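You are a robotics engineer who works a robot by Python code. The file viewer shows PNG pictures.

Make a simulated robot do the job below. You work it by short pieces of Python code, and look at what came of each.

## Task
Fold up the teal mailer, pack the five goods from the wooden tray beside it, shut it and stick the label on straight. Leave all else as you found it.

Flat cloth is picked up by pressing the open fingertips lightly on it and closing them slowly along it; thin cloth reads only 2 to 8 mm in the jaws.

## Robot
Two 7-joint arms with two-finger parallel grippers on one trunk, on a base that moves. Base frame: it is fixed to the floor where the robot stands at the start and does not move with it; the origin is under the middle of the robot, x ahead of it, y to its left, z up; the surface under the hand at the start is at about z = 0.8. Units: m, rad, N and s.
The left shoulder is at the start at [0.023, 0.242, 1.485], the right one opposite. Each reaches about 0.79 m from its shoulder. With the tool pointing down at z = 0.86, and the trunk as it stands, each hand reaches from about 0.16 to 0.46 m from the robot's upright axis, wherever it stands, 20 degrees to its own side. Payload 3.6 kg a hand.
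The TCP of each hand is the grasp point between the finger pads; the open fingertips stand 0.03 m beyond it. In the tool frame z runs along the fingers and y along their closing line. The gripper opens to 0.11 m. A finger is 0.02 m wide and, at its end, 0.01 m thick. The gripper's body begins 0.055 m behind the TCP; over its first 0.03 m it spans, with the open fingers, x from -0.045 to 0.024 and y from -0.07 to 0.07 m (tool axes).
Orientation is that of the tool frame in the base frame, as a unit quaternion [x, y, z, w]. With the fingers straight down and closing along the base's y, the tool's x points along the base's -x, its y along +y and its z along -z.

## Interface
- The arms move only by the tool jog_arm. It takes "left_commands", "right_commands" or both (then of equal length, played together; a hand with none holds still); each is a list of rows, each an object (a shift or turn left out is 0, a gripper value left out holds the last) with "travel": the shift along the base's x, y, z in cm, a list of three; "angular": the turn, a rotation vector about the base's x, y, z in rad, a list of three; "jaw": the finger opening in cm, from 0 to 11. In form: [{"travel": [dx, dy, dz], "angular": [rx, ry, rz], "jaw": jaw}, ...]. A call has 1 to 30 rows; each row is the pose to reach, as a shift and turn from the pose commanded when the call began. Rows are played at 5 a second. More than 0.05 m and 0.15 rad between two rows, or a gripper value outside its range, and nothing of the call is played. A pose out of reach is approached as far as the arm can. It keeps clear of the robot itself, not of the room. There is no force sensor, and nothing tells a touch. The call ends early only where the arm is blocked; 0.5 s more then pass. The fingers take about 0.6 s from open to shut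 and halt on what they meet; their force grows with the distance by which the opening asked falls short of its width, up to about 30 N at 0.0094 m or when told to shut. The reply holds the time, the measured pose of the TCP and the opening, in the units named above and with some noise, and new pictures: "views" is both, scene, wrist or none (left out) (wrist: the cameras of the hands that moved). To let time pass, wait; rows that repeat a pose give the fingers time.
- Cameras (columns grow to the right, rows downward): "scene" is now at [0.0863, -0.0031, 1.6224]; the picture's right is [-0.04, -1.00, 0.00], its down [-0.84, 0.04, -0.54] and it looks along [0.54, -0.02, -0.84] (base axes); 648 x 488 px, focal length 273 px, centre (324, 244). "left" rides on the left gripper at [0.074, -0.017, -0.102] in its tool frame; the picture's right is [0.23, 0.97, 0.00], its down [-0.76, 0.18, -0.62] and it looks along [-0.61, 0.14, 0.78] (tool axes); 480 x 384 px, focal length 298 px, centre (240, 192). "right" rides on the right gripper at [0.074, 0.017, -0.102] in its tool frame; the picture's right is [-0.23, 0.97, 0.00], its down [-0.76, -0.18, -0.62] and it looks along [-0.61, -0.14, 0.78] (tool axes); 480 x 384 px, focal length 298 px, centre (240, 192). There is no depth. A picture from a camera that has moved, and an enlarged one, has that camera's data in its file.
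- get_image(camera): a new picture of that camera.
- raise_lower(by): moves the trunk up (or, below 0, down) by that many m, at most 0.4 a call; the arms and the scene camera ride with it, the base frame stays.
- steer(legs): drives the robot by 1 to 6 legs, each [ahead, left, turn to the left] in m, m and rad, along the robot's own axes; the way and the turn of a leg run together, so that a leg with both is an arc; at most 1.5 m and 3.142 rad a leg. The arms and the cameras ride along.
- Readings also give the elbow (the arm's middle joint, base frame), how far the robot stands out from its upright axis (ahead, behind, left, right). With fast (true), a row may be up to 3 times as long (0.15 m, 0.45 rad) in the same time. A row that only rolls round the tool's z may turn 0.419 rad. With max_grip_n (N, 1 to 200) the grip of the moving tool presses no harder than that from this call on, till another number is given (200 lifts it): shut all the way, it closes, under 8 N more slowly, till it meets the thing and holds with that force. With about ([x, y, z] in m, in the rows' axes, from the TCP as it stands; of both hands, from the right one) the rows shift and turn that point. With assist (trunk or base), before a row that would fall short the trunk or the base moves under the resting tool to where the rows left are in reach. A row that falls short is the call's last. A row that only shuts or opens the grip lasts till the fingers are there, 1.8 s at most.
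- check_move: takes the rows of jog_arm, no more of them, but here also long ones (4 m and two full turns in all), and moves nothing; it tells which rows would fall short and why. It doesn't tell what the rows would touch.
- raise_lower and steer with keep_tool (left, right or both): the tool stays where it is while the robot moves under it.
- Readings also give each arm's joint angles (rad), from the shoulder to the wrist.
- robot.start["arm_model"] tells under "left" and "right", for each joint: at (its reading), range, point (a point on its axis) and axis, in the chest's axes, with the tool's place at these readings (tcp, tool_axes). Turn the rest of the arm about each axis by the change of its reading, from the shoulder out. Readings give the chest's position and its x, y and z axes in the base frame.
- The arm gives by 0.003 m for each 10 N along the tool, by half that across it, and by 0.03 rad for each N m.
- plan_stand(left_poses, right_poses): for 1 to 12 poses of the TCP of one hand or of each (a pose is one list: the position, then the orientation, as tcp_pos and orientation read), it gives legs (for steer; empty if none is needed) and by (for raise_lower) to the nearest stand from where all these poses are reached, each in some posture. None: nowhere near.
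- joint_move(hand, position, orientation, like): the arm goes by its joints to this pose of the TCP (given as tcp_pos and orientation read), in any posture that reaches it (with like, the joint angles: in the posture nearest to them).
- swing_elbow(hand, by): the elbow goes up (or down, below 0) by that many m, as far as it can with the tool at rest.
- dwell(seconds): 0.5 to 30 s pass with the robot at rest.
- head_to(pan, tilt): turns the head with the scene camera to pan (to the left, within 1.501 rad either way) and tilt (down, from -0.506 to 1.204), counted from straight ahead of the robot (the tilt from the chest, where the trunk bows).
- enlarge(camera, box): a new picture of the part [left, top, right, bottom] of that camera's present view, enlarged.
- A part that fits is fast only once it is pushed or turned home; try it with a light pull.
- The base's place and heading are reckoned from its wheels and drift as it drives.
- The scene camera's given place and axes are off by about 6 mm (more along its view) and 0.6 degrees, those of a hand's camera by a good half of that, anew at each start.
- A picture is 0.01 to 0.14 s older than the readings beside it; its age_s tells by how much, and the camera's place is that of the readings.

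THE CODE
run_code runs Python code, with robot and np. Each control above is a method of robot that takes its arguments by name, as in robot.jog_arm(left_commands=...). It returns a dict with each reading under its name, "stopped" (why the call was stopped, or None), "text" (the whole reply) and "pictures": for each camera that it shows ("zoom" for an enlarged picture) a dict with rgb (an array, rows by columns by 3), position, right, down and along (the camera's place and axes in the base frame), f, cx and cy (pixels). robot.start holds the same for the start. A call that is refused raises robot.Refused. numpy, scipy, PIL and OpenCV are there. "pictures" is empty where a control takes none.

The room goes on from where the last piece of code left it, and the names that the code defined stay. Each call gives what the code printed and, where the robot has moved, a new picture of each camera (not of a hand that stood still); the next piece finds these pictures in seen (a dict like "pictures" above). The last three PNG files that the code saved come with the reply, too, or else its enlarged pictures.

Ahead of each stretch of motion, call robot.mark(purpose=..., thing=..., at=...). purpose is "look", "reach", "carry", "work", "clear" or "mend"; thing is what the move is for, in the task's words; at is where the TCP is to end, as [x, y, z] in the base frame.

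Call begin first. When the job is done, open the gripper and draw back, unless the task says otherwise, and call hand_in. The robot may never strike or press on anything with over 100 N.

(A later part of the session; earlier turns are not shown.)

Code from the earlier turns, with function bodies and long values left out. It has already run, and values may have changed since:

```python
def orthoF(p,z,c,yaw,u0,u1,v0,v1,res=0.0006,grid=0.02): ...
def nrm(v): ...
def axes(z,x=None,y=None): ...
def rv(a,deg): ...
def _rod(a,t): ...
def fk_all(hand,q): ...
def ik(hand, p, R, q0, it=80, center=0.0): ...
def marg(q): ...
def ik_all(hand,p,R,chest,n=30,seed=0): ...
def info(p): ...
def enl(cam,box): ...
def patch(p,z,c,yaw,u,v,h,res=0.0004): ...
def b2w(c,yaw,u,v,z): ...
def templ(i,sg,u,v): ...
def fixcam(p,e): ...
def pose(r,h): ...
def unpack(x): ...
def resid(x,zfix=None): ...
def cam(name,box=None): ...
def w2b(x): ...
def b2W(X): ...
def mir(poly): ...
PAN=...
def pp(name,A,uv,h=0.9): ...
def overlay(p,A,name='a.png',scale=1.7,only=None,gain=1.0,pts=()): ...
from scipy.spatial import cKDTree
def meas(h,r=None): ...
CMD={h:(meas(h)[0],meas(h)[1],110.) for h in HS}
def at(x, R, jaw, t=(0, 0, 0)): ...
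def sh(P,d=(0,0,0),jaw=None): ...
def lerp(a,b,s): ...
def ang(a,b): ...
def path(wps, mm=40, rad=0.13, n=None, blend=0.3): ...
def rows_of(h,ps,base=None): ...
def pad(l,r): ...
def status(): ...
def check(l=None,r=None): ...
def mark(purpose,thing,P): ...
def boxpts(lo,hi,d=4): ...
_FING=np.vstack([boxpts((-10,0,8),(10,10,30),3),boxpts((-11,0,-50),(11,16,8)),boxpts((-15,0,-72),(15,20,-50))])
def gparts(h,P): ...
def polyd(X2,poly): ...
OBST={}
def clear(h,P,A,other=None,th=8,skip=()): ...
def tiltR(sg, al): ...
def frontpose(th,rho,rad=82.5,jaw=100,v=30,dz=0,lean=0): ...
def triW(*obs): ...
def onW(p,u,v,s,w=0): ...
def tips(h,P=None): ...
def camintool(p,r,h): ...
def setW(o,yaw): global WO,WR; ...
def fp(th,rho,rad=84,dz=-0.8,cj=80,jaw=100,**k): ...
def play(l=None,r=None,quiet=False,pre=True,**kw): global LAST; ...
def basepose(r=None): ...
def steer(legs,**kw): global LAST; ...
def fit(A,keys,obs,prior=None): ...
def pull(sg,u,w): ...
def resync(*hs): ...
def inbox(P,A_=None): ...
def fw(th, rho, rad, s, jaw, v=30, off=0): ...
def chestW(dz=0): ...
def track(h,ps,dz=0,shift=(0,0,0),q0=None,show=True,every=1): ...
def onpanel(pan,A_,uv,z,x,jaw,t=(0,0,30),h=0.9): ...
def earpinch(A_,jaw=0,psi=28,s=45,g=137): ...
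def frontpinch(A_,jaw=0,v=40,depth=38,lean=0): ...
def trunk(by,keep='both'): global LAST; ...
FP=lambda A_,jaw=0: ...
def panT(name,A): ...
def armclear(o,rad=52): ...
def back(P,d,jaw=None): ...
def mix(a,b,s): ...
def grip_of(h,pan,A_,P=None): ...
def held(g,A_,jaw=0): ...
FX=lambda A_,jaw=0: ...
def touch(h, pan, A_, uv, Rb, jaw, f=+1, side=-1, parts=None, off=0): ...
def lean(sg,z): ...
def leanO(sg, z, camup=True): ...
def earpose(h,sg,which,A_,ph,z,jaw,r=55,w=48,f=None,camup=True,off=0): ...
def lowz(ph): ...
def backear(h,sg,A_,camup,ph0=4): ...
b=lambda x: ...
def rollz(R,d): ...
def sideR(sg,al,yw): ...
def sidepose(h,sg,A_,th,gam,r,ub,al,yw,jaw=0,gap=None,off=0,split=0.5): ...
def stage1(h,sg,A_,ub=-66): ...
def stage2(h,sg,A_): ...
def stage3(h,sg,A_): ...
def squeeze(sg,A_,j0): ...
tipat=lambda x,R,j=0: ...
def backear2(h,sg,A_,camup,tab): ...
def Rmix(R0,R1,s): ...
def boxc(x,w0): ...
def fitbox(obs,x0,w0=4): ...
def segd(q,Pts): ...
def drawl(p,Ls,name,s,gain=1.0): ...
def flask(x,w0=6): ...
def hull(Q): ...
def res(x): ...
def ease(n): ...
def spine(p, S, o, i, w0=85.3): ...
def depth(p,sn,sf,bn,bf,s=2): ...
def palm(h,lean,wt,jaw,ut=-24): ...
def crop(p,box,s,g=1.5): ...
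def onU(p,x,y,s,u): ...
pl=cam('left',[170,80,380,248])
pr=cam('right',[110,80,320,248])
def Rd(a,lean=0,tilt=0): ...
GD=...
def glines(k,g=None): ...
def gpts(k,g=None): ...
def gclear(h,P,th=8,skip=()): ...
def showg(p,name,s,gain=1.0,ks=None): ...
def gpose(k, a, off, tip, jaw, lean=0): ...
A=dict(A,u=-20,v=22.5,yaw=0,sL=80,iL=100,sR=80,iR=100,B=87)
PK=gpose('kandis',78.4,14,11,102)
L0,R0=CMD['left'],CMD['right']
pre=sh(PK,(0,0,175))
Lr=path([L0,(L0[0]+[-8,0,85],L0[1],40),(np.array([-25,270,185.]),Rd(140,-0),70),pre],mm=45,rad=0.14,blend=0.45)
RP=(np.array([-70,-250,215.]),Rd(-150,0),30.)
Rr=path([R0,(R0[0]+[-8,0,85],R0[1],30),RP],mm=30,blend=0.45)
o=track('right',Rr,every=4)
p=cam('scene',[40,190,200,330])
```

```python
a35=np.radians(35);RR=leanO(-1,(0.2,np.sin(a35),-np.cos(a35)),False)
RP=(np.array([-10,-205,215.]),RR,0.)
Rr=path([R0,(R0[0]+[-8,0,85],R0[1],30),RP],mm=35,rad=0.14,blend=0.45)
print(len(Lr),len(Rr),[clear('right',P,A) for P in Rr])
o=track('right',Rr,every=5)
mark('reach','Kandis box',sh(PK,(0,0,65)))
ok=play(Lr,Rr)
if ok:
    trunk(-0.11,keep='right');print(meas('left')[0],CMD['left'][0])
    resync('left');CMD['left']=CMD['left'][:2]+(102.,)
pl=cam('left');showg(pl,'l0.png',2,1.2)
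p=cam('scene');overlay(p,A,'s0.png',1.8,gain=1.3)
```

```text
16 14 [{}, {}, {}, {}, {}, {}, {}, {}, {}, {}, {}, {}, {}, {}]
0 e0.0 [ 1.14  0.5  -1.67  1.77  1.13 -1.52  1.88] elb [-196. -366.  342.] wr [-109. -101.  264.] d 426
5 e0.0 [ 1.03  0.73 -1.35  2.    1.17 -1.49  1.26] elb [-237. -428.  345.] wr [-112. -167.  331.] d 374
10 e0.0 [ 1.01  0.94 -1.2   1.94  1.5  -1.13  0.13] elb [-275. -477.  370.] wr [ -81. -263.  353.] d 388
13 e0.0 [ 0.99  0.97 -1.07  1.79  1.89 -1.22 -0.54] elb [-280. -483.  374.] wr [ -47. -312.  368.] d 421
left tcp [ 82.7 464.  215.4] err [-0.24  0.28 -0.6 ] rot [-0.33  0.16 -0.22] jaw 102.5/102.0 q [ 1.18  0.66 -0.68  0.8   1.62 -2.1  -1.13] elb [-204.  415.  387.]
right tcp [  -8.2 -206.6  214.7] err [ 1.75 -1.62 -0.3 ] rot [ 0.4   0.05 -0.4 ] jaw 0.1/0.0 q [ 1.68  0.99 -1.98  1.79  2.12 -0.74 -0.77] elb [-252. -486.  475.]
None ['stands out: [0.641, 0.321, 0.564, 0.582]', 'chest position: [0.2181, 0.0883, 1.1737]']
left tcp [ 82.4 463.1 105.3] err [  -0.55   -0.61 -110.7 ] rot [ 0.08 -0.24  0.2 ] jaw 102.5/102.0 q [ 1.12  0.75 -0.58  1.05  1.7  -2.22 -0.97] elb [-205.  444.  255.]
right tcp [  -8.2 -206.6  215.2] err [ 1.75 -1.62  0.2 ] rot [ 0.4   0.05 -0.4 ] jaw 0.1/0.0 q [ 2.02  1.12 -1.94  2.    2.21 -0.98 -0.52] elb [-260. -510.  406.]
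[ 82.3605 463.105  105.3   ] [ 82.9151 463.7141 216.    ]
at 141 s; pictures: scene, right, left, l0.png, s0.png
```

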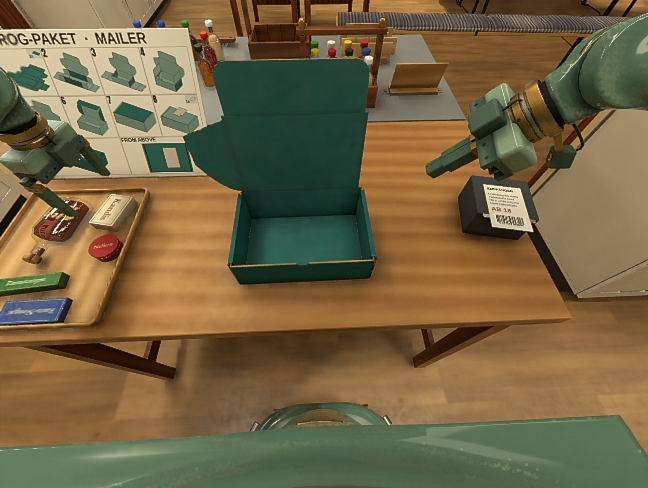

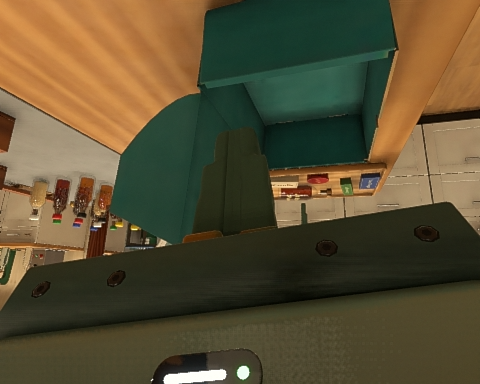

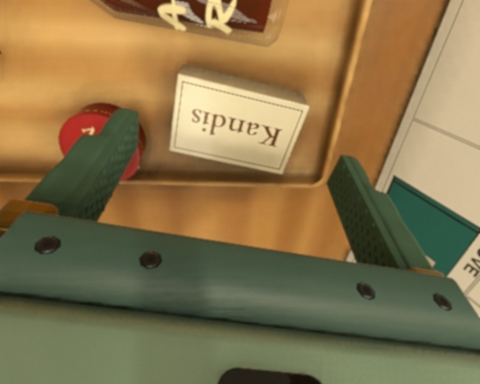

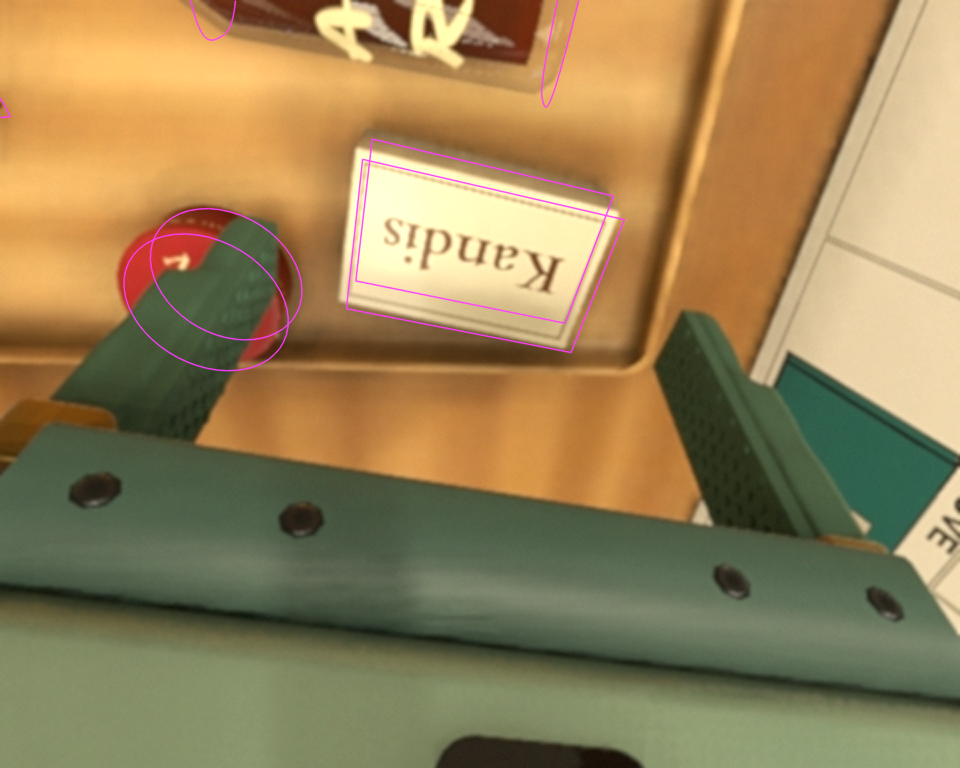

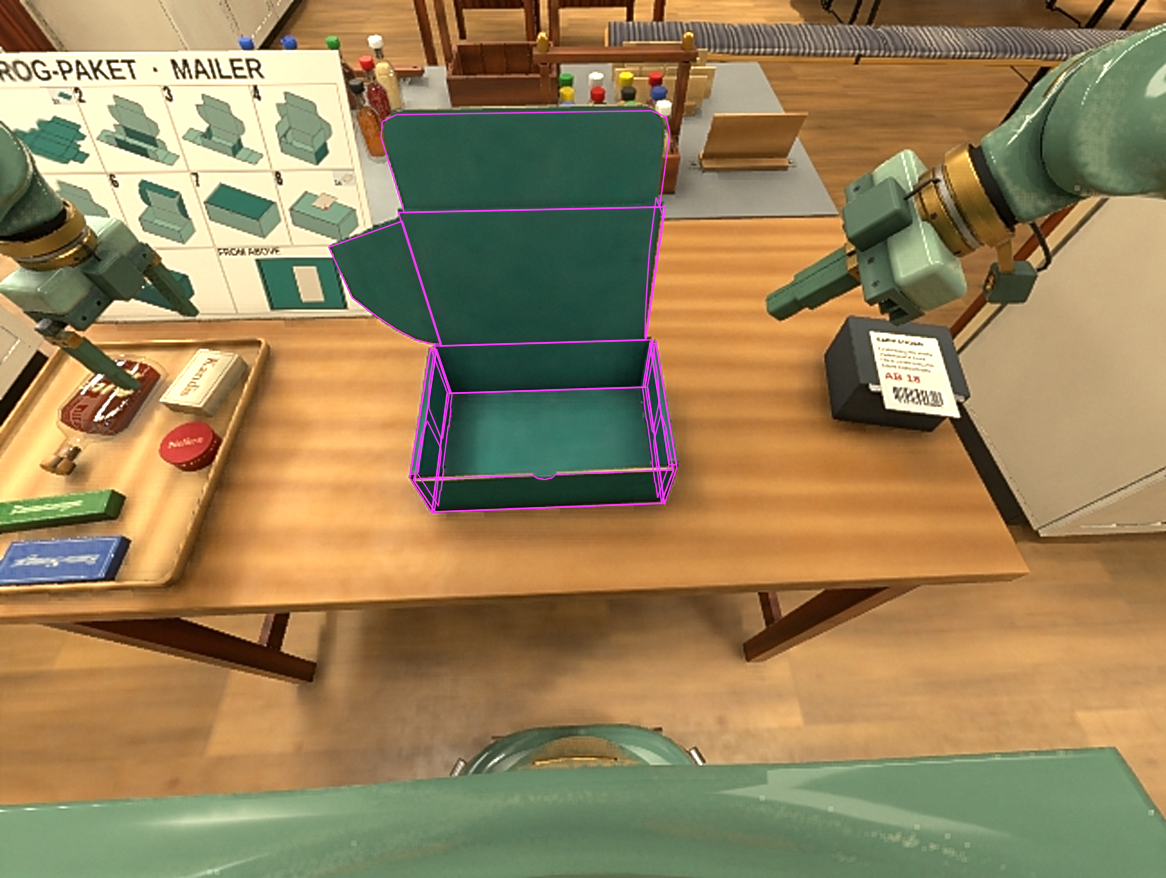

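```python
CMD['left']=(np.array([82.7,463.4,105.7]),PK[1],102.)
for k in GD: GD[k]['c']=list(np.array(GD[k]['c'])+[-2,3,0])
ps=cam('scene',[215,170,395,300]);overlay(ps,A,'s0.png',1.7,gain=1.6)
pr=cam('right');overlay(pr,A,'r0.png',2,gain=1.5)
def inb(k,u,v,w,yaw):
    g=dict(GD[k]);g['c']=list(b((u,v,w)));g['yaw']=yaw+A['yaw'];return g
def gT(g): return rv([0,0,1],g['yaw']),np.array(g['c'],float)
def moved(P,g0,g1,jaw=None):
    R0_,c0=gT(g0);R1_,c1=gT(g1);D=R1_@R0_.T;return (D@(P[0]-c0)+c1,D@P[1],P[2] if jaw is None else float(jaw))
def iclear(k,g,A_,th=8):
    X=gpts(k,g);out={}
    for pn in PAN:
        if pn=='base' or pn[0]=='e': continue
        R,t=panT(pn,A_);Y=(X-t)@R;m=np.abs(Y[:,2]-0.9)<th+1
        if m.any():
            d=np.hypot(polyd(Y[m,:2],PAN[pn][3]),Y[m,2]-0.9).min()-1.3
            if d<th: out[pn]=round(float(d),1)
    T=cKDTree(X)
    for k2 in GD:
        if k2!=k:
            d=T.query(gpts(k2),distance_upper_bound=th)[0].min()
            if d<th: out[k2]=round(float(d),1)
    return out
PK=gpose('kandis',78.4,14,11,102)
gK=inb('kandis',50,52,3.0,90);QK=moved(PK,GD['kandis'],gK,92)
print(QK[0],clear('left',QK,A,th=10),iclear('kandis',gK,A))
```

```text
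[16.  74.5 38. ] {'f+|base': 6.2, 'f-|base': 6.2, 'body|lid': 4.9, 'wrist|lid': -0.9, 'wrist|T': -0.4, 'f+|eBL': 9.1, 'f+|sL': 3.4, 'body|sL': 7.1, 'f+|iL': 3.4, 'body|iL': 7.1, 'body|dL': 4.9, 'f+|table': 8.0, 'f-|table': 8.0} {'B': 3.9}
at 141 s; pictures: s0.png, r0.png
```

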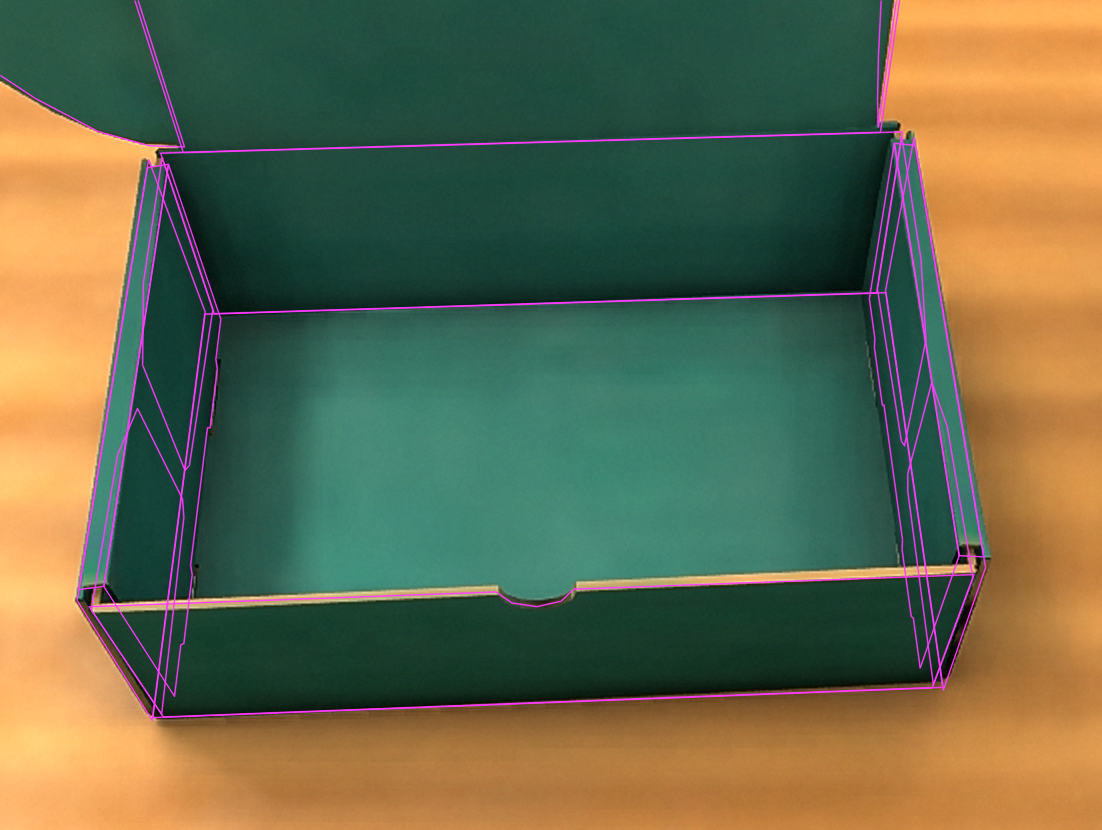

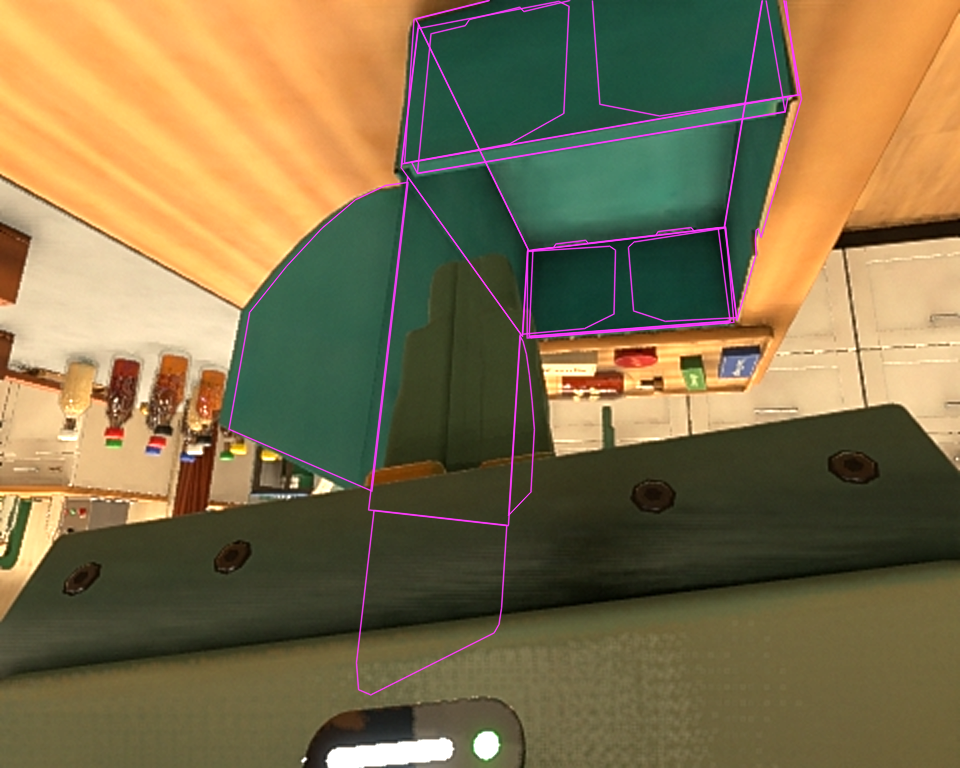

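```python
A=dict(A,u=-19,v=23,B=86.5)
PK=gpose('kandis',78.4,13,12,102,lean=-5)
gK=inb('kandis',50,50,3.0,90);QK=moved(PK,GD['kandis'],gK,92)
print(QK[0],QK[1][:,2],clear('left',QK,A,th=10),iclear('kandis',gK,A),gclear('left',PK))
r1=path([CMD['left'],sh(PK,(0,0,30)),PK],mm=22)+[sh(PK,(0,0,0),0)]
mark('reach','Kandis box',PK)
ok=play(r1,max_grip_n=15)
pl=cam('left');showg(pl,'l0.png',1.5,1.2)
```

```text
[15.3853 73.     38.8858] [ 0.0872 -0.     -0.9962] {'f+|base': 6.3, 'f-|base': 6.3, 'f+|sL': 4.8, 'body|sL': 5.7, 'f+|iL': 4.8, 'body|iL': 5.7, 'f+|table': 8.1, 'f-|table': 8.1} {'B': 3.9} {}
left tcp [ 82.  469.1  41.3] err [ 0.8   0.78 -0.59] rot [-0.13 -0.08  0.11] jaw 84.7/0.0 q [ 1.08  0.68 -0.54  0.84  1.59 -2.01 -1.22] elb [-196.  429.  239.]
right tcp [  -8.3 -206.6  214.6] err [ 1.66 -1.64 -0.4 ] rot [ 0.4   0.05 -0.4 ] jaw 0.1/0.0 q [ 2.02  1.12 -1.94  2.    2.21 -0.98 -0.52] elb [-260. -510.  406.]
at 143 s; pictures: scene, left, l0.png
```

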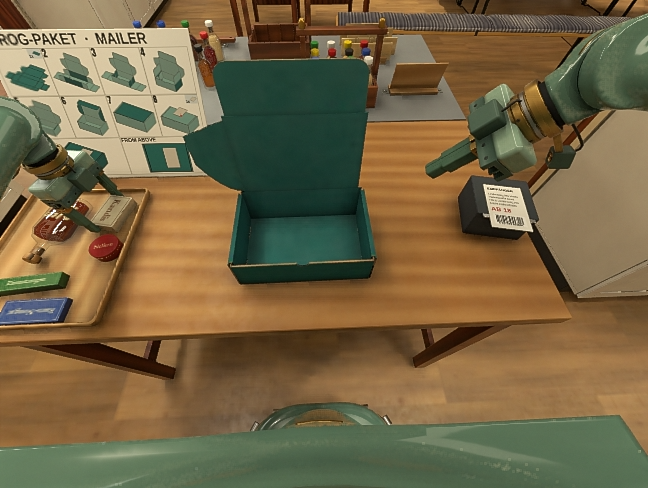

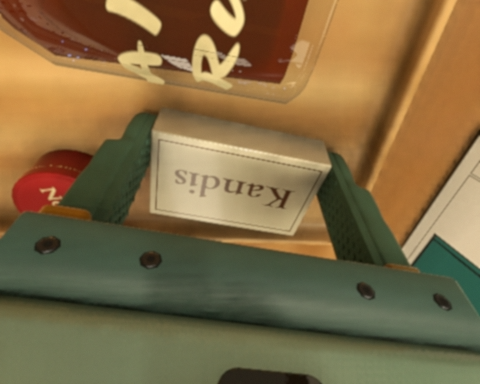

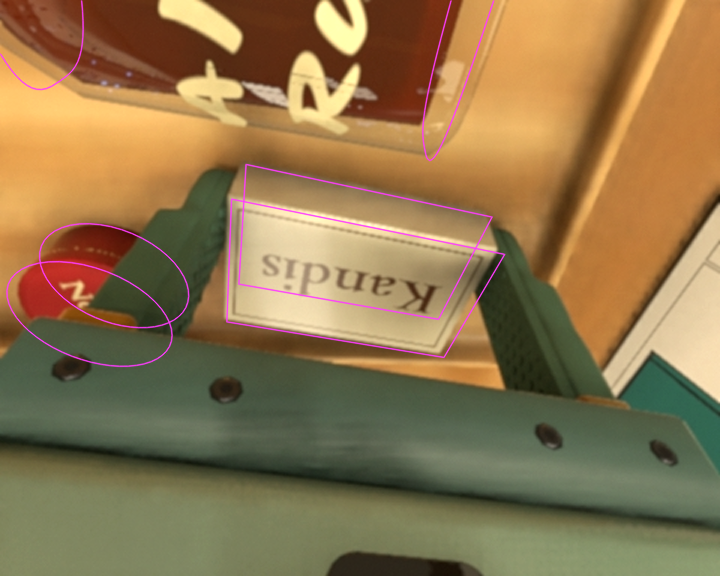

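```python
def carried(k,P0,P,g0=None):
    g0=g0 or GD[k];X=gpts(k,g0);return (X-P0[0])@P0[1]@P[1].T+P[0]
def xclear(X,A_,skip=(),th=8):
    out={}
    for pn in PAN:
        if pn[0]=='e': continue
        R,t=panT(pn,A_);Y=(X-t)@R;m=np.abs(Y[:,2]-0.9)<th+1
        if m.any():
            d=np.hypot(polyd(Y[m,:2],PAN[pn][3]),Y[m,2]-0.9).min()-1.3
            if d<th: out[pn]=round(float(d),1)
    T=cKDTree(X)
    for k2 in GD:
        if k2 not in skip:
            d=T.query(gpts(k2),distance_upper_bound=th)[0].min()
            if d<th: out[k2]=round(float(d),1)
    for k2,(c,Rb,hs) in OBST.items():
        Y=np.abs((X-c)@Rb)-hs;d=(np.linalg.norm(np.maximum(Y,0),axis=1)+np.minimum(Y.max(1),0)).min()
        if d<th: out[k2]=round(float(d),1)
    return out
def vet(rows,k=None,P0=None,h='left',th=8,skip=()):
    worst=99
    for P in rows:
        d=dict(clear(h,P,A,CMD['right' if h=='left' else 'left'],th=th));d.update(gclear(h,P,th,skip=(k,)+tuple(skip)))
        if k: d.update({'item|'+a:v for a,v in xclear(carried(k,P0,P),A,(k,),th).items()})
        if d: print(P[0].round(),round(P[2]),d)
def carrypath(P,Q,top,du=-22,mm=42,up=55,low=35):
    Ra=Rmix(P[1],Q[1],0.08);Rb=Rmix(P[1],Q[1],0.5)
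    a=(P[0]+[0,0,up],P[1],0.);c=(np.array([Q[0][0]+du,Q[0][1]+10,top]),Q[1],0.)
    m=(np.array([min((P[0][0]+c[0][0])/2,A['u']+10),(P[0][1]+c[0][1])/2,top+8]),Rb,0.)
    e=(Q[0]+[0,0,low],Q[1],0.)
    r=path([sh(P,(0,0,0),0),a,m,c,e],mm=mm,rad=0.145,blend=0.4)
    return r+[(Q[0]+[0,0,low*s],Q[1],0.) for s in (0.45,0.12,0)]
rows=carrypath(PK,QK,150);print(len(rows));vet(rows,'kandis',PK)
o=track('left',rows,every=5)
```

```text
19
[15. 73. 74.] 0 {'item|B': 6.1}
[15. 73. 55.] 0 {'item|B': 4.9}
[15. 73. 43.] 0 {'item|base': 5.0, 'item|B': 4.2}
[15. 73. 39.] 0 {'f+|base': 6.3, 'f-|base': 6.3, 'body|sL': 5.7, 'body|iL': 5.7, 'item|base': 0.8, 'item|B': 3.9}
0 e0.0 [ 1.17  0.78 -0.73  0.93  1.79 -2.06 -1.11] elb [-203.  449.  264.] wr [ 84. 484. 271.] d 563
5 e0.0 [ 1.46  1.04 -1.34  1.72  2.05 -1.83  0.12] elb [-236.  498.  329.] wr [  8. 342. 331.] d 436
10 e0.0 [ 1.66  0.74 -1.57  1.9   2.   -1.78  1.29] elb [-166.  433.  353.] wr [-23. 182. 343.] d 398
15 e0.0 [ 1.49  0.38 -1.58  1.6   1.79 -1.74  1.77] elb [-123.  333.  297.] wr [ -1.  73. 263.] d 460
18 e0.0 [ 1.37  0.37 -1.53  1.55  1.68 -1.74  1.74] elb [-132.  329.  264.] wr [ -1.  73. 228.] d 470
at 143 s; pictures: none, as the robot has not moved
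```

```python
def gopath(Q,jaw,Pn,top=140,du=-15,mm=45):
    a=(Q[0]+[0,0,45],Q[1],float(jaw));c=(np.array([Q[0][0]+du,Q[0][1]+12,top]),Rmix(Q[1],Pn[1],0.05),float(jaw))
    m=(np.array([min((Pn[0][0]+c[0][0])/2,A['u']+10),(Pn[0][1]+c[0][1])/2,top+5]),Rmix(Q[1],Pn[1],0.55),(jaw+Pn[2])/2)
    return path([sh(Q,(0,0,0),jaw),a,c,m,Pn],mm=mm,rad=0.145,blend=0.4)
mark('carry','Kandis box',QK)
ok=play(rows)
if ok:
    GD['kandis']=gK
    PT=gpose('tin',90,0,11,76);pre=sh(PT,(0,0,62))
    mark('clear','Kandis box',sh(QK,(0,0,100)))
    ok=play([sh(QK,(0,0,0),92)],quiet=True)
    p=cam('scene',[215,170,395,300]);showg(p,'s1.png',1.4,1.5,['kandis'])
    r2=gopath(QK,92,pre);vet(r2)
    mark('reach','Nelken tin',PT)
    ok=play(r2)
pl=cam('left');showg(pl,'l0.png',2,1.1)
p=cam('scene',[215,170,395,300]);showg(p,'s0.png',1.4,1.5,['kandis'])
```

```text
left tcp [15.6 71.6 38.9] err [ 0.18 -1.4   0.01] rot [0.18 0.18 0.27] jaw 84.7/0.0 q [ 1.2   0.34 -1.29  1.55  1.63 -1.96  1.76] elb [-153.  319.  223.]
right tcp [  -8.6 -206.7  214.8] err [ 1.36 -1.7  -0.2 ] rot [ 0.4   0.05 -0.4 ] jaw 0.1/0.0 q [ 2.02  1.12 -1.94  2.    2.21 -0.98 -0.52] elb [-260. -510.  406.]
[14. 74. 82.] 92 {'f+|sL': 7.5, 'f+|iL': 7.5}
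left tcp [-16.9 434.9 102. ] err [ 0.62  0.44 -1.  ] rot [ 0.02 -0.16  0.09] jaw 76.5/76.0 q [ 0.84  1.09 -0.61  1.67  1.94 -2.13 -0.47] elb [-295.  512.  257.]
right tcp [  -8.3 -206.9  214.4] err [ 1.72 -1.93 -0.6 ] rot [ 0.4   0.05 -0.4 ] jaw 0.1/0.0 q [ 2.02  1.12 -1.94  2.    2.21 -0.99 -0.52] elb [-260. -510.  406.]
at 151 s; pictures: scene, left, s1.png, l0.png, s0.png
```

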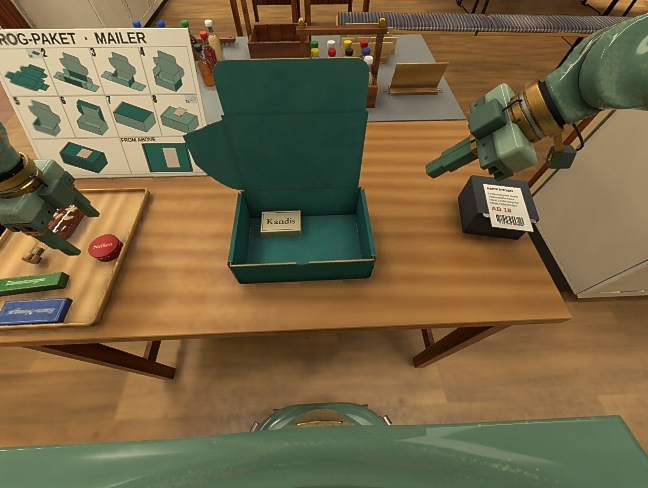

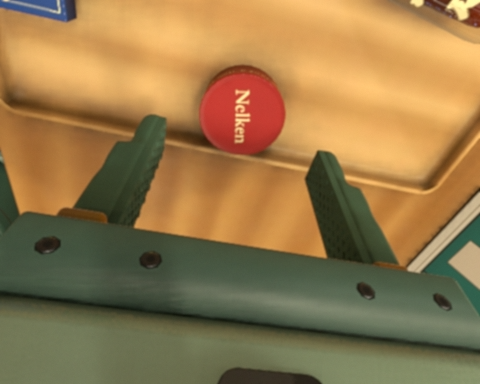

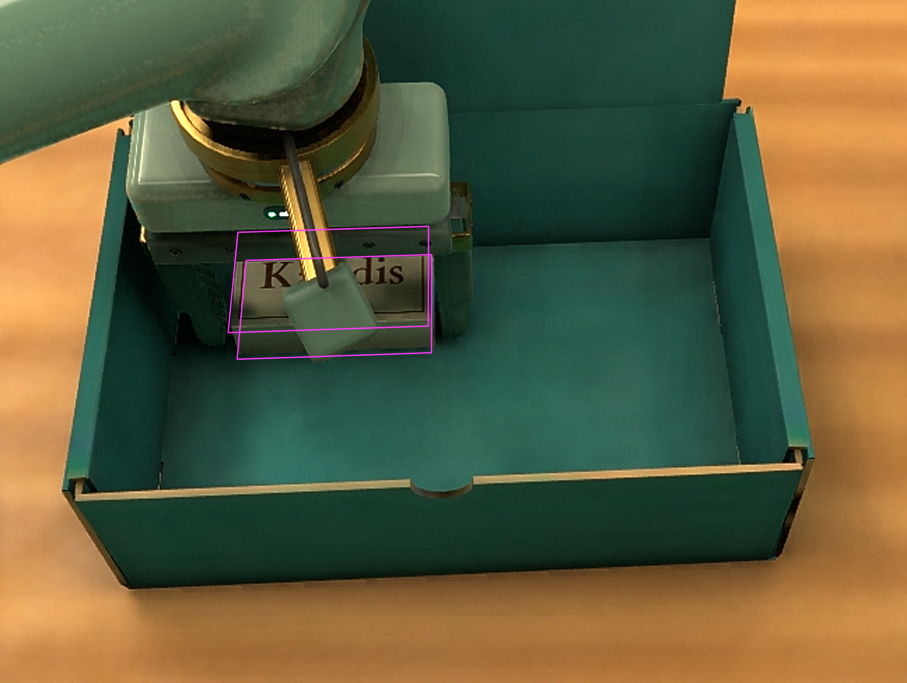

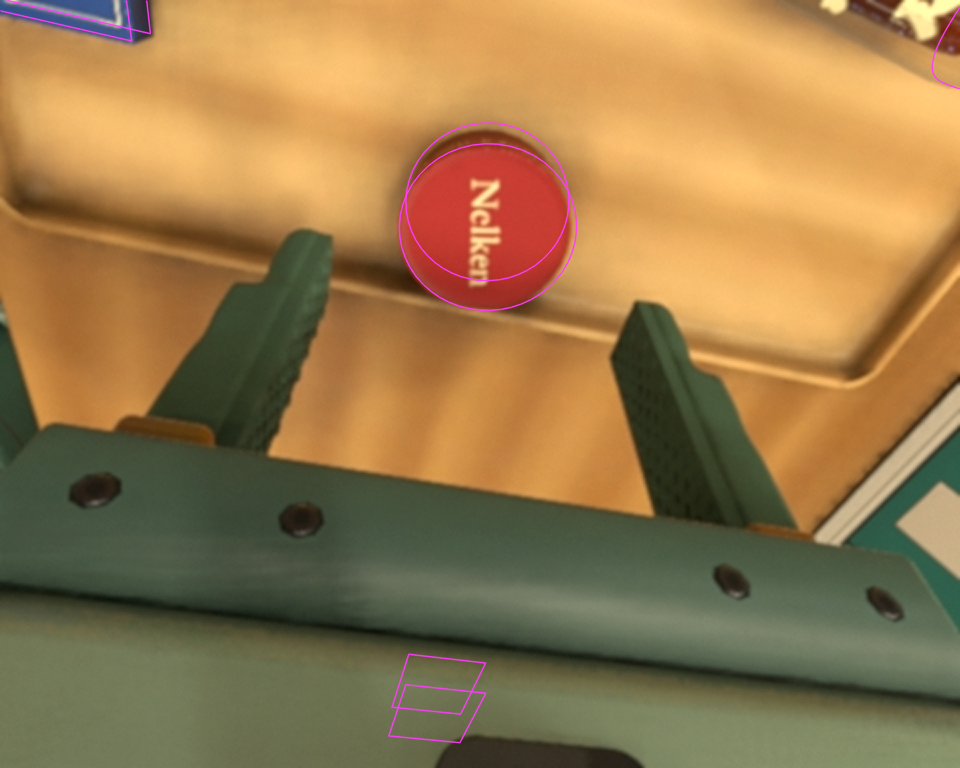

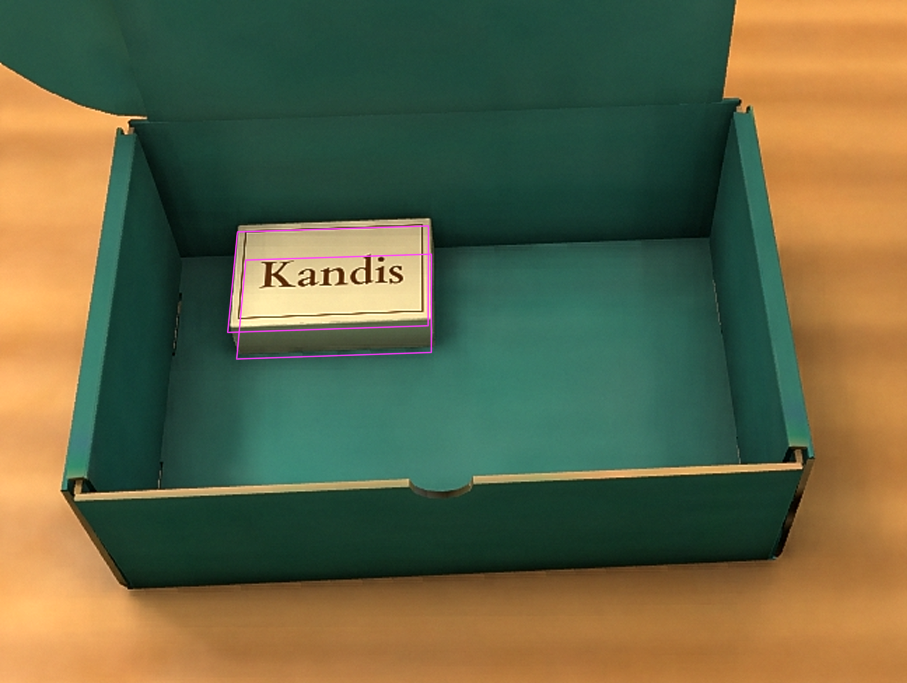

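```python
GD['kandis']['c'][0]+=2.5;GD['tin']['s']=[54.5,54.5,21];GD['tin']['c']=[-17.8,434,6]
PT=gpose('tin',90,0,11,76)
gt=inb('tin',-35,70,3.0,90);QT=moved(PT,GD['tin'],gt,62)
rows=carrypath(PT,QT,145,du=0);vet(rows,'tin',PT);vet([QT],skip=('tin',))
def grab(P,name,N=15):
    mark('reach',name,P);return play(path([CMD['left'],sh(P,(0,0,25)),P],mm=22)+[sh(P,(0,0,0),0)],max_grip_n=N)
ok=grab(PT,'Nelken tin');j=meas('left')[2];print(j)
if ok and 50<j<59:
    mark('carry','Nelken tin',QT);ok=play(rows)
    if ok:
        GD['tin']=gt;mark('clear','Nelken tin',sh(QT,(0,0,100)));ok=play([sh(QT,(0,0,0),63)],quiet=True)
        g=GD['rum'];Rr_=rv([0,0,1],g['yaw']);c=np.array(g['c'])+Rr_@[-52,0,0]
        PB=at((c[0],c[1],13),Rd(180+g['yaw']),96,(0,0,30));pre=sh(PB,(0,0,70))
        r2=gopath(QT,63,pre,du=0);vet(r2);check(r2+[PB],None)
        mark('reach','rum bottle',PB);ok=play(r2)
pl=cam('left');showg(pl,'l0.png',2,1.1)
p=cam('scene',[215,170,395,300]);showg(p,'s0.png',1.4,1.5,['kandis','tin'])
```

```text
[-54.  93.  42.] 0 {'item|base': 5.0}
[-54.  93.  38.] 0 {'f+|base': 6.2, 'f-|base': 6.2, 'body|sL': 7.0, 'body|iL': 7.0, 'item|base': 0.8}
[-54.  93.  38.] 62 {'f+|base': 6.2, 'f-|base': 6.2, 'f+|eFL': 7.1, 'f+|oL': 7.7, 'f+|sL': 2.0, 'body|sL': 7.0, 'f+|iL': 2.0, 'body|iL': 7.0}
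left tcp [-18.5 434.7  41.2] err [-0.66  0.68  0.2 ] rot [-0.07 -0.09  0.18] jaw 54.9/0.0 q [ 0.7   1.   -0.56  1.59  1.75 -1.99 -0.61] elb [-302.  498.  228.]
right tcp [  -8.4 -206.8  214.6] err [ 1.58 -1.76 -0.4 ] rot [ 0.4   0.05 -0.4 ] jaw 0.1/0.0 q [ 2.02  1.12 -1.94  2.    2.21 -0.98 -0.52] elb [-260. -510.  406.]
54.9
left tcp [-54.9  93.1  38.3] err [-0.86  0.06  0.3 ] rot [0.1  0.13 0.28] jaw 54.4/0.0 q [ 1.17  0.47 -1.34  1.82  1.75 -2.02  1.94] elb [-166.  358.  222.]
right tcp [  -8.4 -206.8  214.7] err [ 1.58 -1.76 -0.3 ] rot [ 0.4   0.05 -0.4 ] jaw 0.1/0.0 q [ 2.02  1.12 -1.94  2.    2.21 -0.99 -0.52] elb [-260. -510.  406.]
[-54.  94.  81.] 63 {'f+|eFL': 5.8, 'f+|sL': 2.1, 'f+|iL': 2.1}
[-54. 102. 123.] 63 {'f+|sL': 7.1, 'f+|iL': 7.1}
check 14 rows: every row is in reach
left tcp [ 49.  547.4 111.6] err [-0.59 -0.9  -1.4 ] rot [ 0.1   0.35 -0.1 ] jaw 95.4/96.0 q [ 1.24  0.97 -0.86  0.96  1.85 -2.02  0.4 ] elb [-234.  484.  294.]
right tcp [  -8.4 -206.8  214.6] err [ 1.58 -1.76 -0.4 ] rot [ 0.4   0.05 -0.4 ] jaw 0.1/0.0 q [ 2.03  1.12 -1.94  2.    2.21 -0.99 -0.52] elb [-255. -508.  405.]
at 161 s; pictures: scene, left, l0.png, s0.png
```

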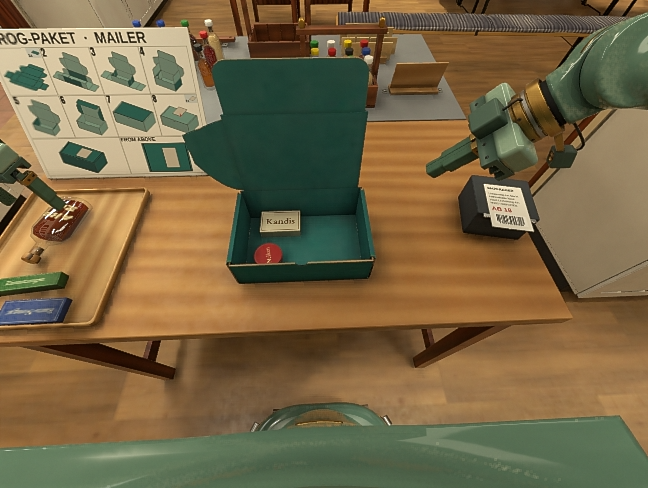

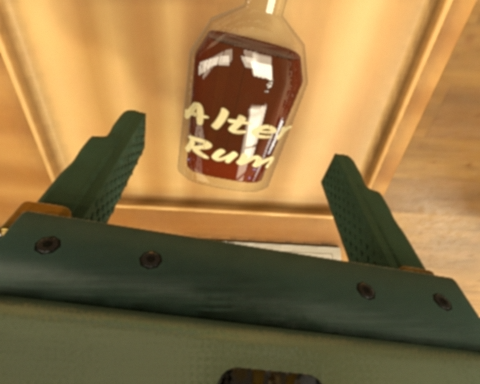

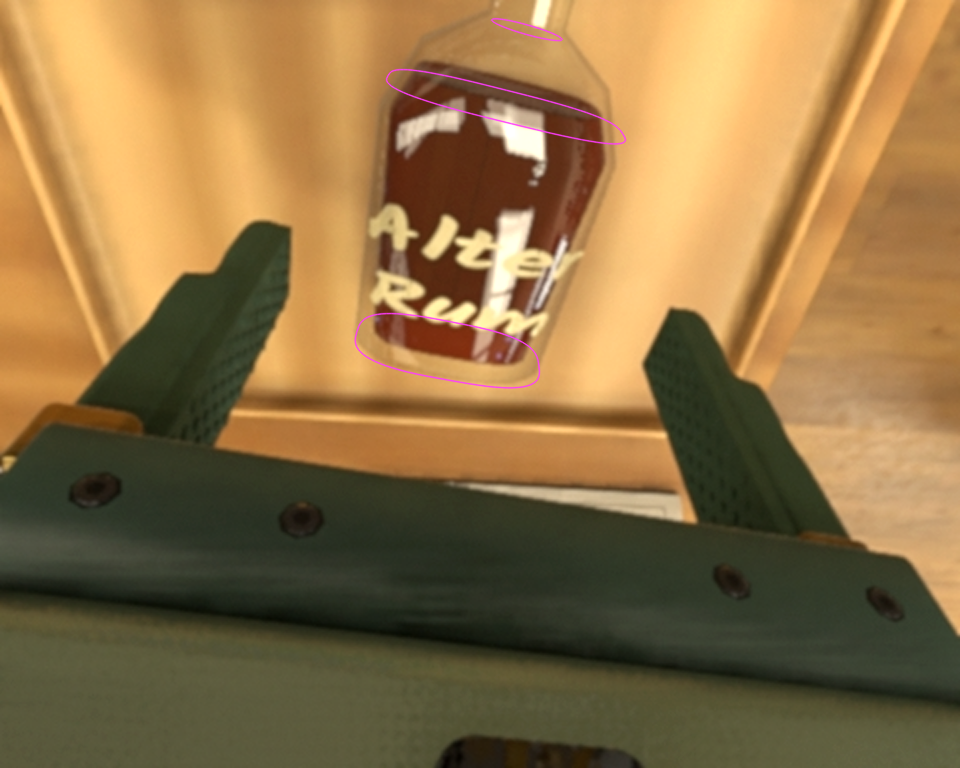

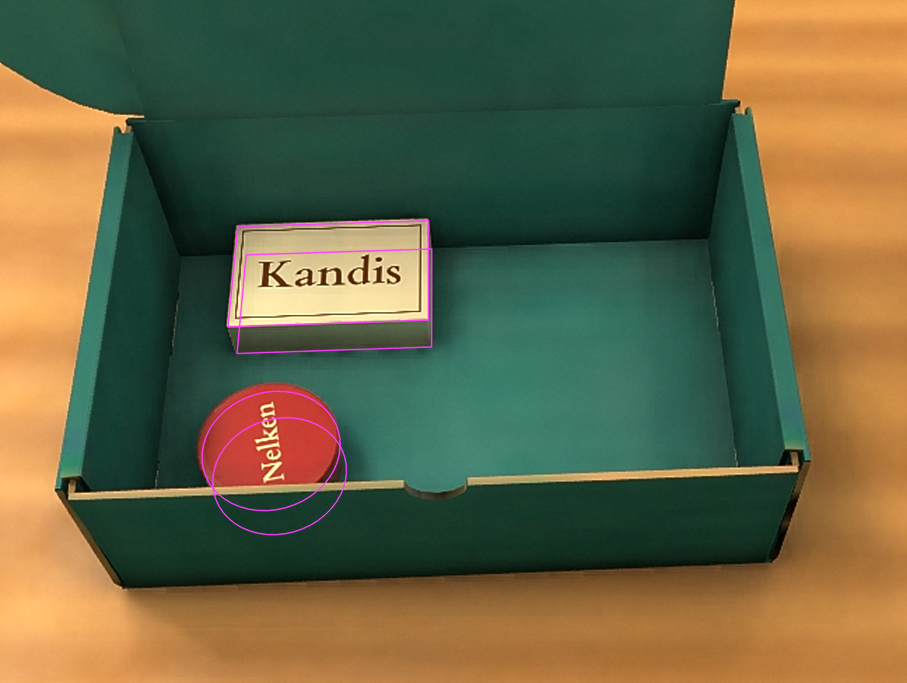

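```python
A=dict(A,v=24.3,yaw=-0.5,u=-18.7);GD['tin']['c'][0]+=2;GD['tin']['c'][1]+=1;GD['tin']['s'][2]=22.5;GD['kandis']['c'][1]+=0.7
ps=cam('scene',[215,170,395,300]);overlay(ps,A,'s0.png',1.4,gain=1.6)
gB=inb('rum',7,-100,3.2,-90);QB=moved(PB,GD['rum'],gB,80);print(QB[0])
rows=carrypath(PB,QB,146,du=-6,mm=38);vet(rows,'rum',PB);vet([QB],skip=('rum',),th=10);print(len(rows));check([PB]+rows,None)
```

```text
[-12.1191 -23.7593  40.2   ]
[-11. 209. 152.] 0 {'body|dL': 4.1}
[-12. 172. 151.] 0 {'body|dL': 5.3}
[-13. 136. 150.] 0 {'body|lid': 7.3}
[-12. -24.  56.] 0 {'item|kandis': 7.7}
[-12. -24.  44.] 0 {'item|base': 5.2, 'item|kandis': 3.4, 'item|tin': 6.2}
[-12. -24.  40.] 0 {'item|base': 1.0, 'item|kandis': 3.2, 'item|tin': 6.2}
[-12. -24.  40.] 80 {'f+|base': 8.4, 'f-|base': 8.4, 'body|lid': 9.8}
22
check 23 rows: every row is in reach
at 161 s; pictures: scene, s0.png
```

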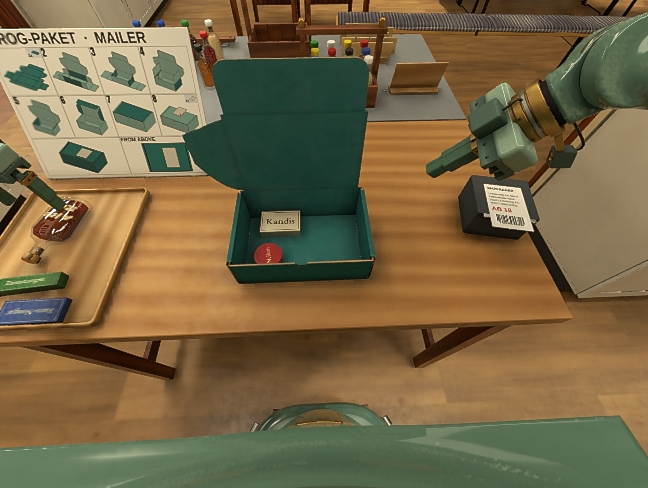

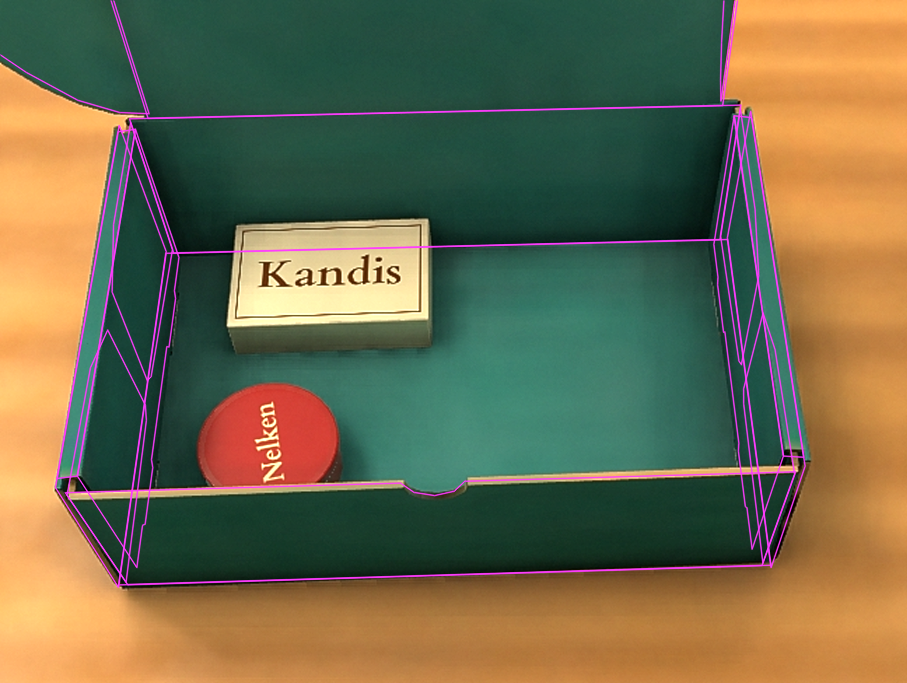

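```python
A=dict(A,u=-19.5)
def carrypath(P,Q,top,du=-22,mm=42,up=55,low=35,um=-25):
    Rb=Rmix(P[1],Q[1],0.5)
    a=(P[0]+[0,0,up],P[1],0.);c=(np.array([Q[0][0]+du,Q[0][1]+10,top]),Q[1],0.)
    m=(np.array([min((P[0][0]+c[0][0])/2,A['u']+um),(P[0][1]+c[0][1])/2,top+8]),Rb,0.)
    e=(Q[0]+[0,0,low],Q[1],0.)
    r=path([sh(P,(0,0,0),0),a,m,c,e],mm=mm,rad=0.145,blend=0.4)
    return r+[(Q[0]+[0,0,low*s],Q[1],0.) for s in (0.45,0.12,0)]
gB=inb('rum',6.5,-102,3.2,-90);QB=moved(PB,GD['rum'],gB,80)
rows=carrypath(PB,QB,146,du=-10,mm=38);vet(rows,'rum',PB)
ok=grab(PB,'rum bottle',30);j=meas('left')[2];print(j)
if ok and 62<j<80:
    mark('carry','rum bottle',QB);ok=play(rows[:-3])
g=dict(gB);g['c']=list(np.array(g['c'])+[0,0,35])
pl=cam('left');drawl(pl,glines('rum',g)+glines('kandis')+glines('tin'),'l0.png',2,1.6)
p=cam('scene',[215,170,395,300]);drawl(p,glines('rum',g)+glines('kandis')+glines('tin'),'s0.png',1.4,1.5)
```

```text
[-13. -26.  44.] 0 {'item|base': 5.2, 'item|kandis': 5.7, 'item|tin': 6.1}
[-13. -26.  40.] 0 {'item|base': 1.0, 'item|kandis': 5.5, 'item|tin': 6.1}
left tcp [ 48.9 549.8  42.5] err [-0.71  1.43 -0.5 ] rot [ 0.1   0.35 -0.1 ] jaw 73.0/0.0 q [ 1.13  0.9  -0.85  0.84  1.72 -1.82  0.24] elb [-226.  473.  266.]
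right tcp [  -8.1 -206.3  214.5] err [ 1.88 -1.28 -0.5 ] rot [ 0.36  0.18 -0.27] jaw 0.1/0.0 q [ 2.03  1.12 -1.94  2.    2.21 -0.99 -0.52] elb [-255. -508.  405.]
73.0
left tcp [-12.9 -25.4  75.5] err [0.51 0.33 0.3 ] rot [0.   0.   0.11] jaw 73.0/0.0 q [ 1.17  0.04 -1.15  1.42  1.77 -2.29  0.44] elb [-144.  230.  215.]
right tcp [  -8.1 -206.9  214.5] err [ 1.92 -1.89 -0.5 ] rot [ 0.4   0.05 -0.4 ] jaw 0.1/0.0 q [ 2.02  1.12 -1.94  2.    2.21 -0.99 -0.52] elb [-255. -507.  407.]
at 168 s; pictures: scene, left, l0.png, s0.png
```

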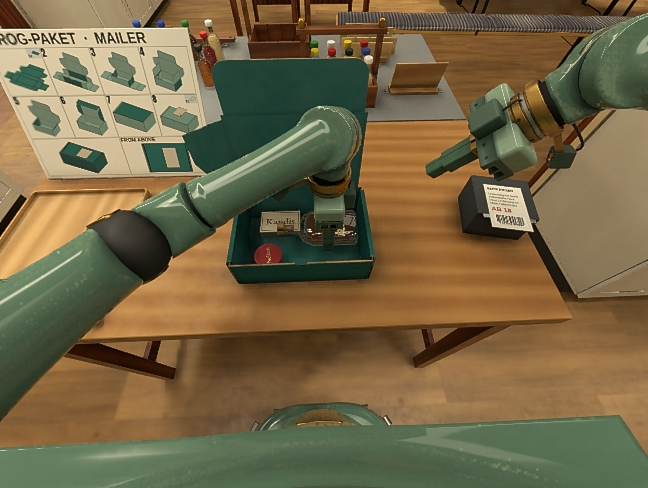

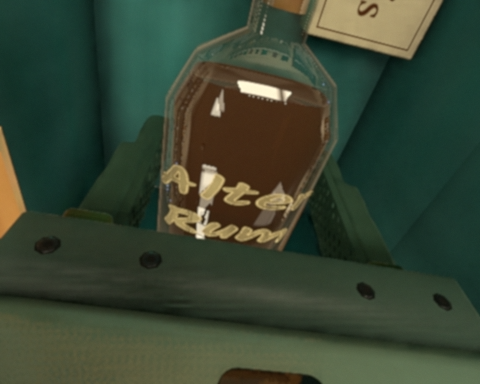

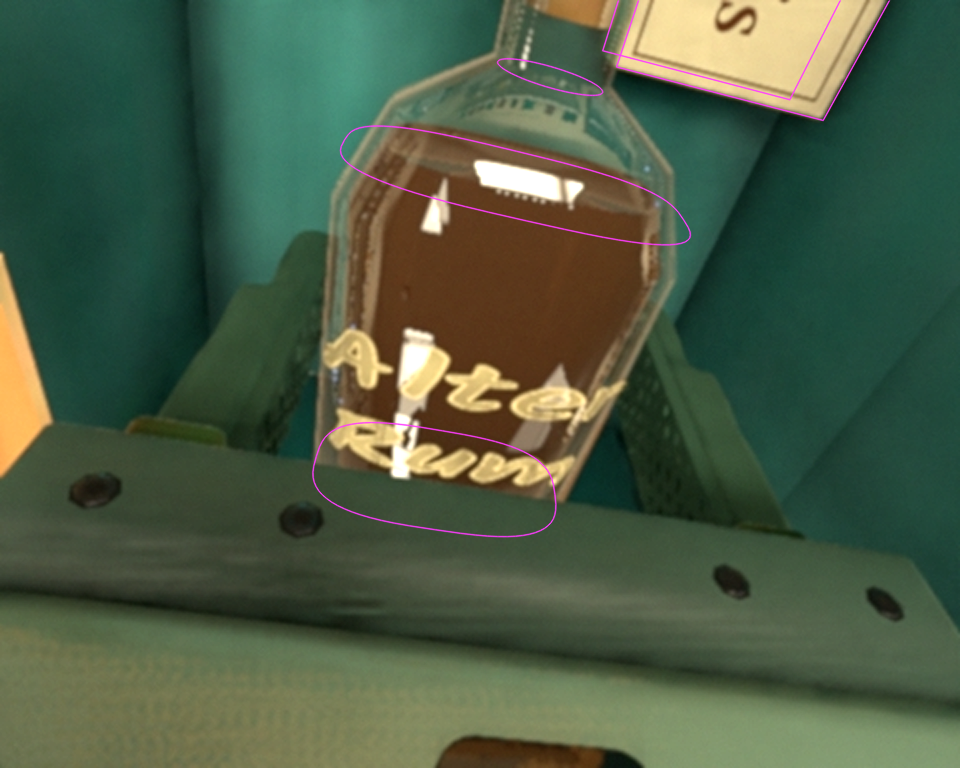

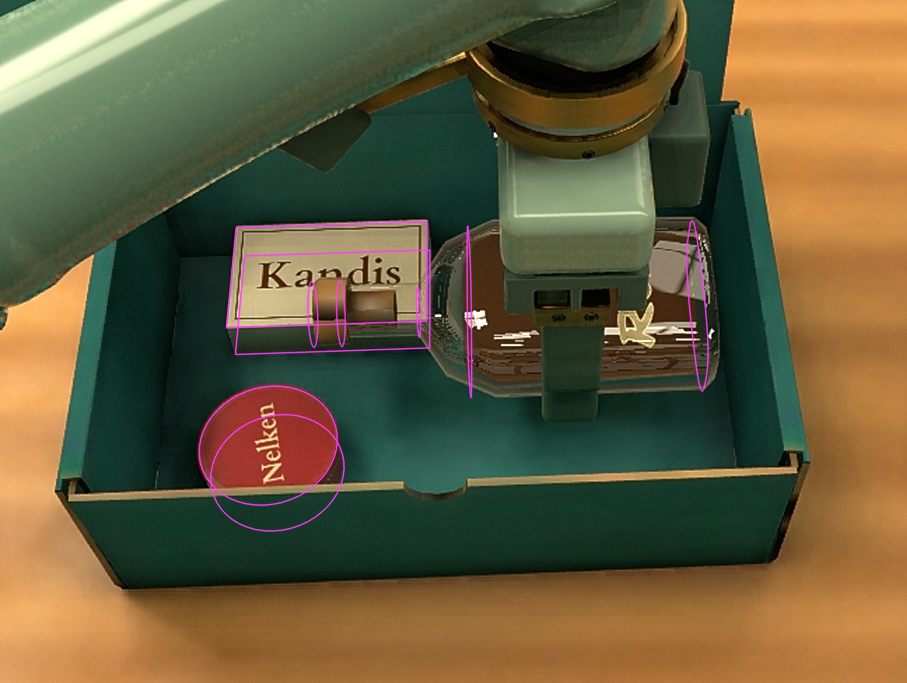

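```python
gB=inb('rum',6.5,-100,3.0,-90);QB=moved(PB,GD['rum'],gB,0)
mark('carry','rum bottle',QB)
ok=play([sh(QB,(0,0,d)) for d in (17,5,0)])
if ok:
    GD['rum']=gB;mark('clear','rum bottle',sh(QB,(0,0,100)));ok=play([sh(QB,(0,0,0),83)],quiet=True)
    PZ=gpose('zimt',95.6,34,11,46);pre=sh(PZ,(0,0,62))
    r2=gopath(QB,83,pre,du=-12);vet(r2);vet([PZ],skip=('zimt',))
    mark('reach','Zimtstangen box',PZ);ok=play(r2)
pl=cam('left');showg(pl,'l0.png',2,1.1);LZ=pl
p=cam('scene',[215,170,395,300]);showg(p,'s0.png',1.4,1.5,['kandis','tin','rum'])
```

```text
left tcp [-13.3 -23.7  39.1] err [ 0.09  0.09 -0.9 ] rot [0.16 0.02 0.11] jaw 73.0/0.0 q [ 1.1   0.03 -1.14  1.37  1.64 -2.21  0.33] elb [-154.  225.  194.]
right tcp [  -8.1 -206.8  214.4] err [ 1.9  -1.79 -0.6 ] rot [ 0.4   0.05 -0.4 ] jaw 0.1/0.0 q [ 2.02  1.12 -1.94  2.    2.21 -0.99 -0.52] elb [-255. -507.  407.]
[-96. 583.  41.] 46 {'f+|trayfloor': 5.0, 'f-|trayfloor': 5.0, 'f-|nougat': 1.7}
left tcp [-95.9 582.9 103. ] err [ 0.04 -0.34 -0.  ] rot [-0.09  0.07  0.02] jaw 45.8/46.0 q [ 0.4   1.48 -0.39  1.53  2.01 -1.7  -0.96] elb [-379.  551.  341.]
right tcp [  -8.4 -206.4  214.7] err [ 1.61 -1.44 -0.3 ] rot [ 0.4   0.05 -0.4 ] jaw 0.1/0.0 q [ 2.02  1.12 -1.94  2.    2.21 -0.99 -0.52] elb [-255. -507.  407.]
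at 174 s; pictures: scene, left, l0.png, s0.png
```

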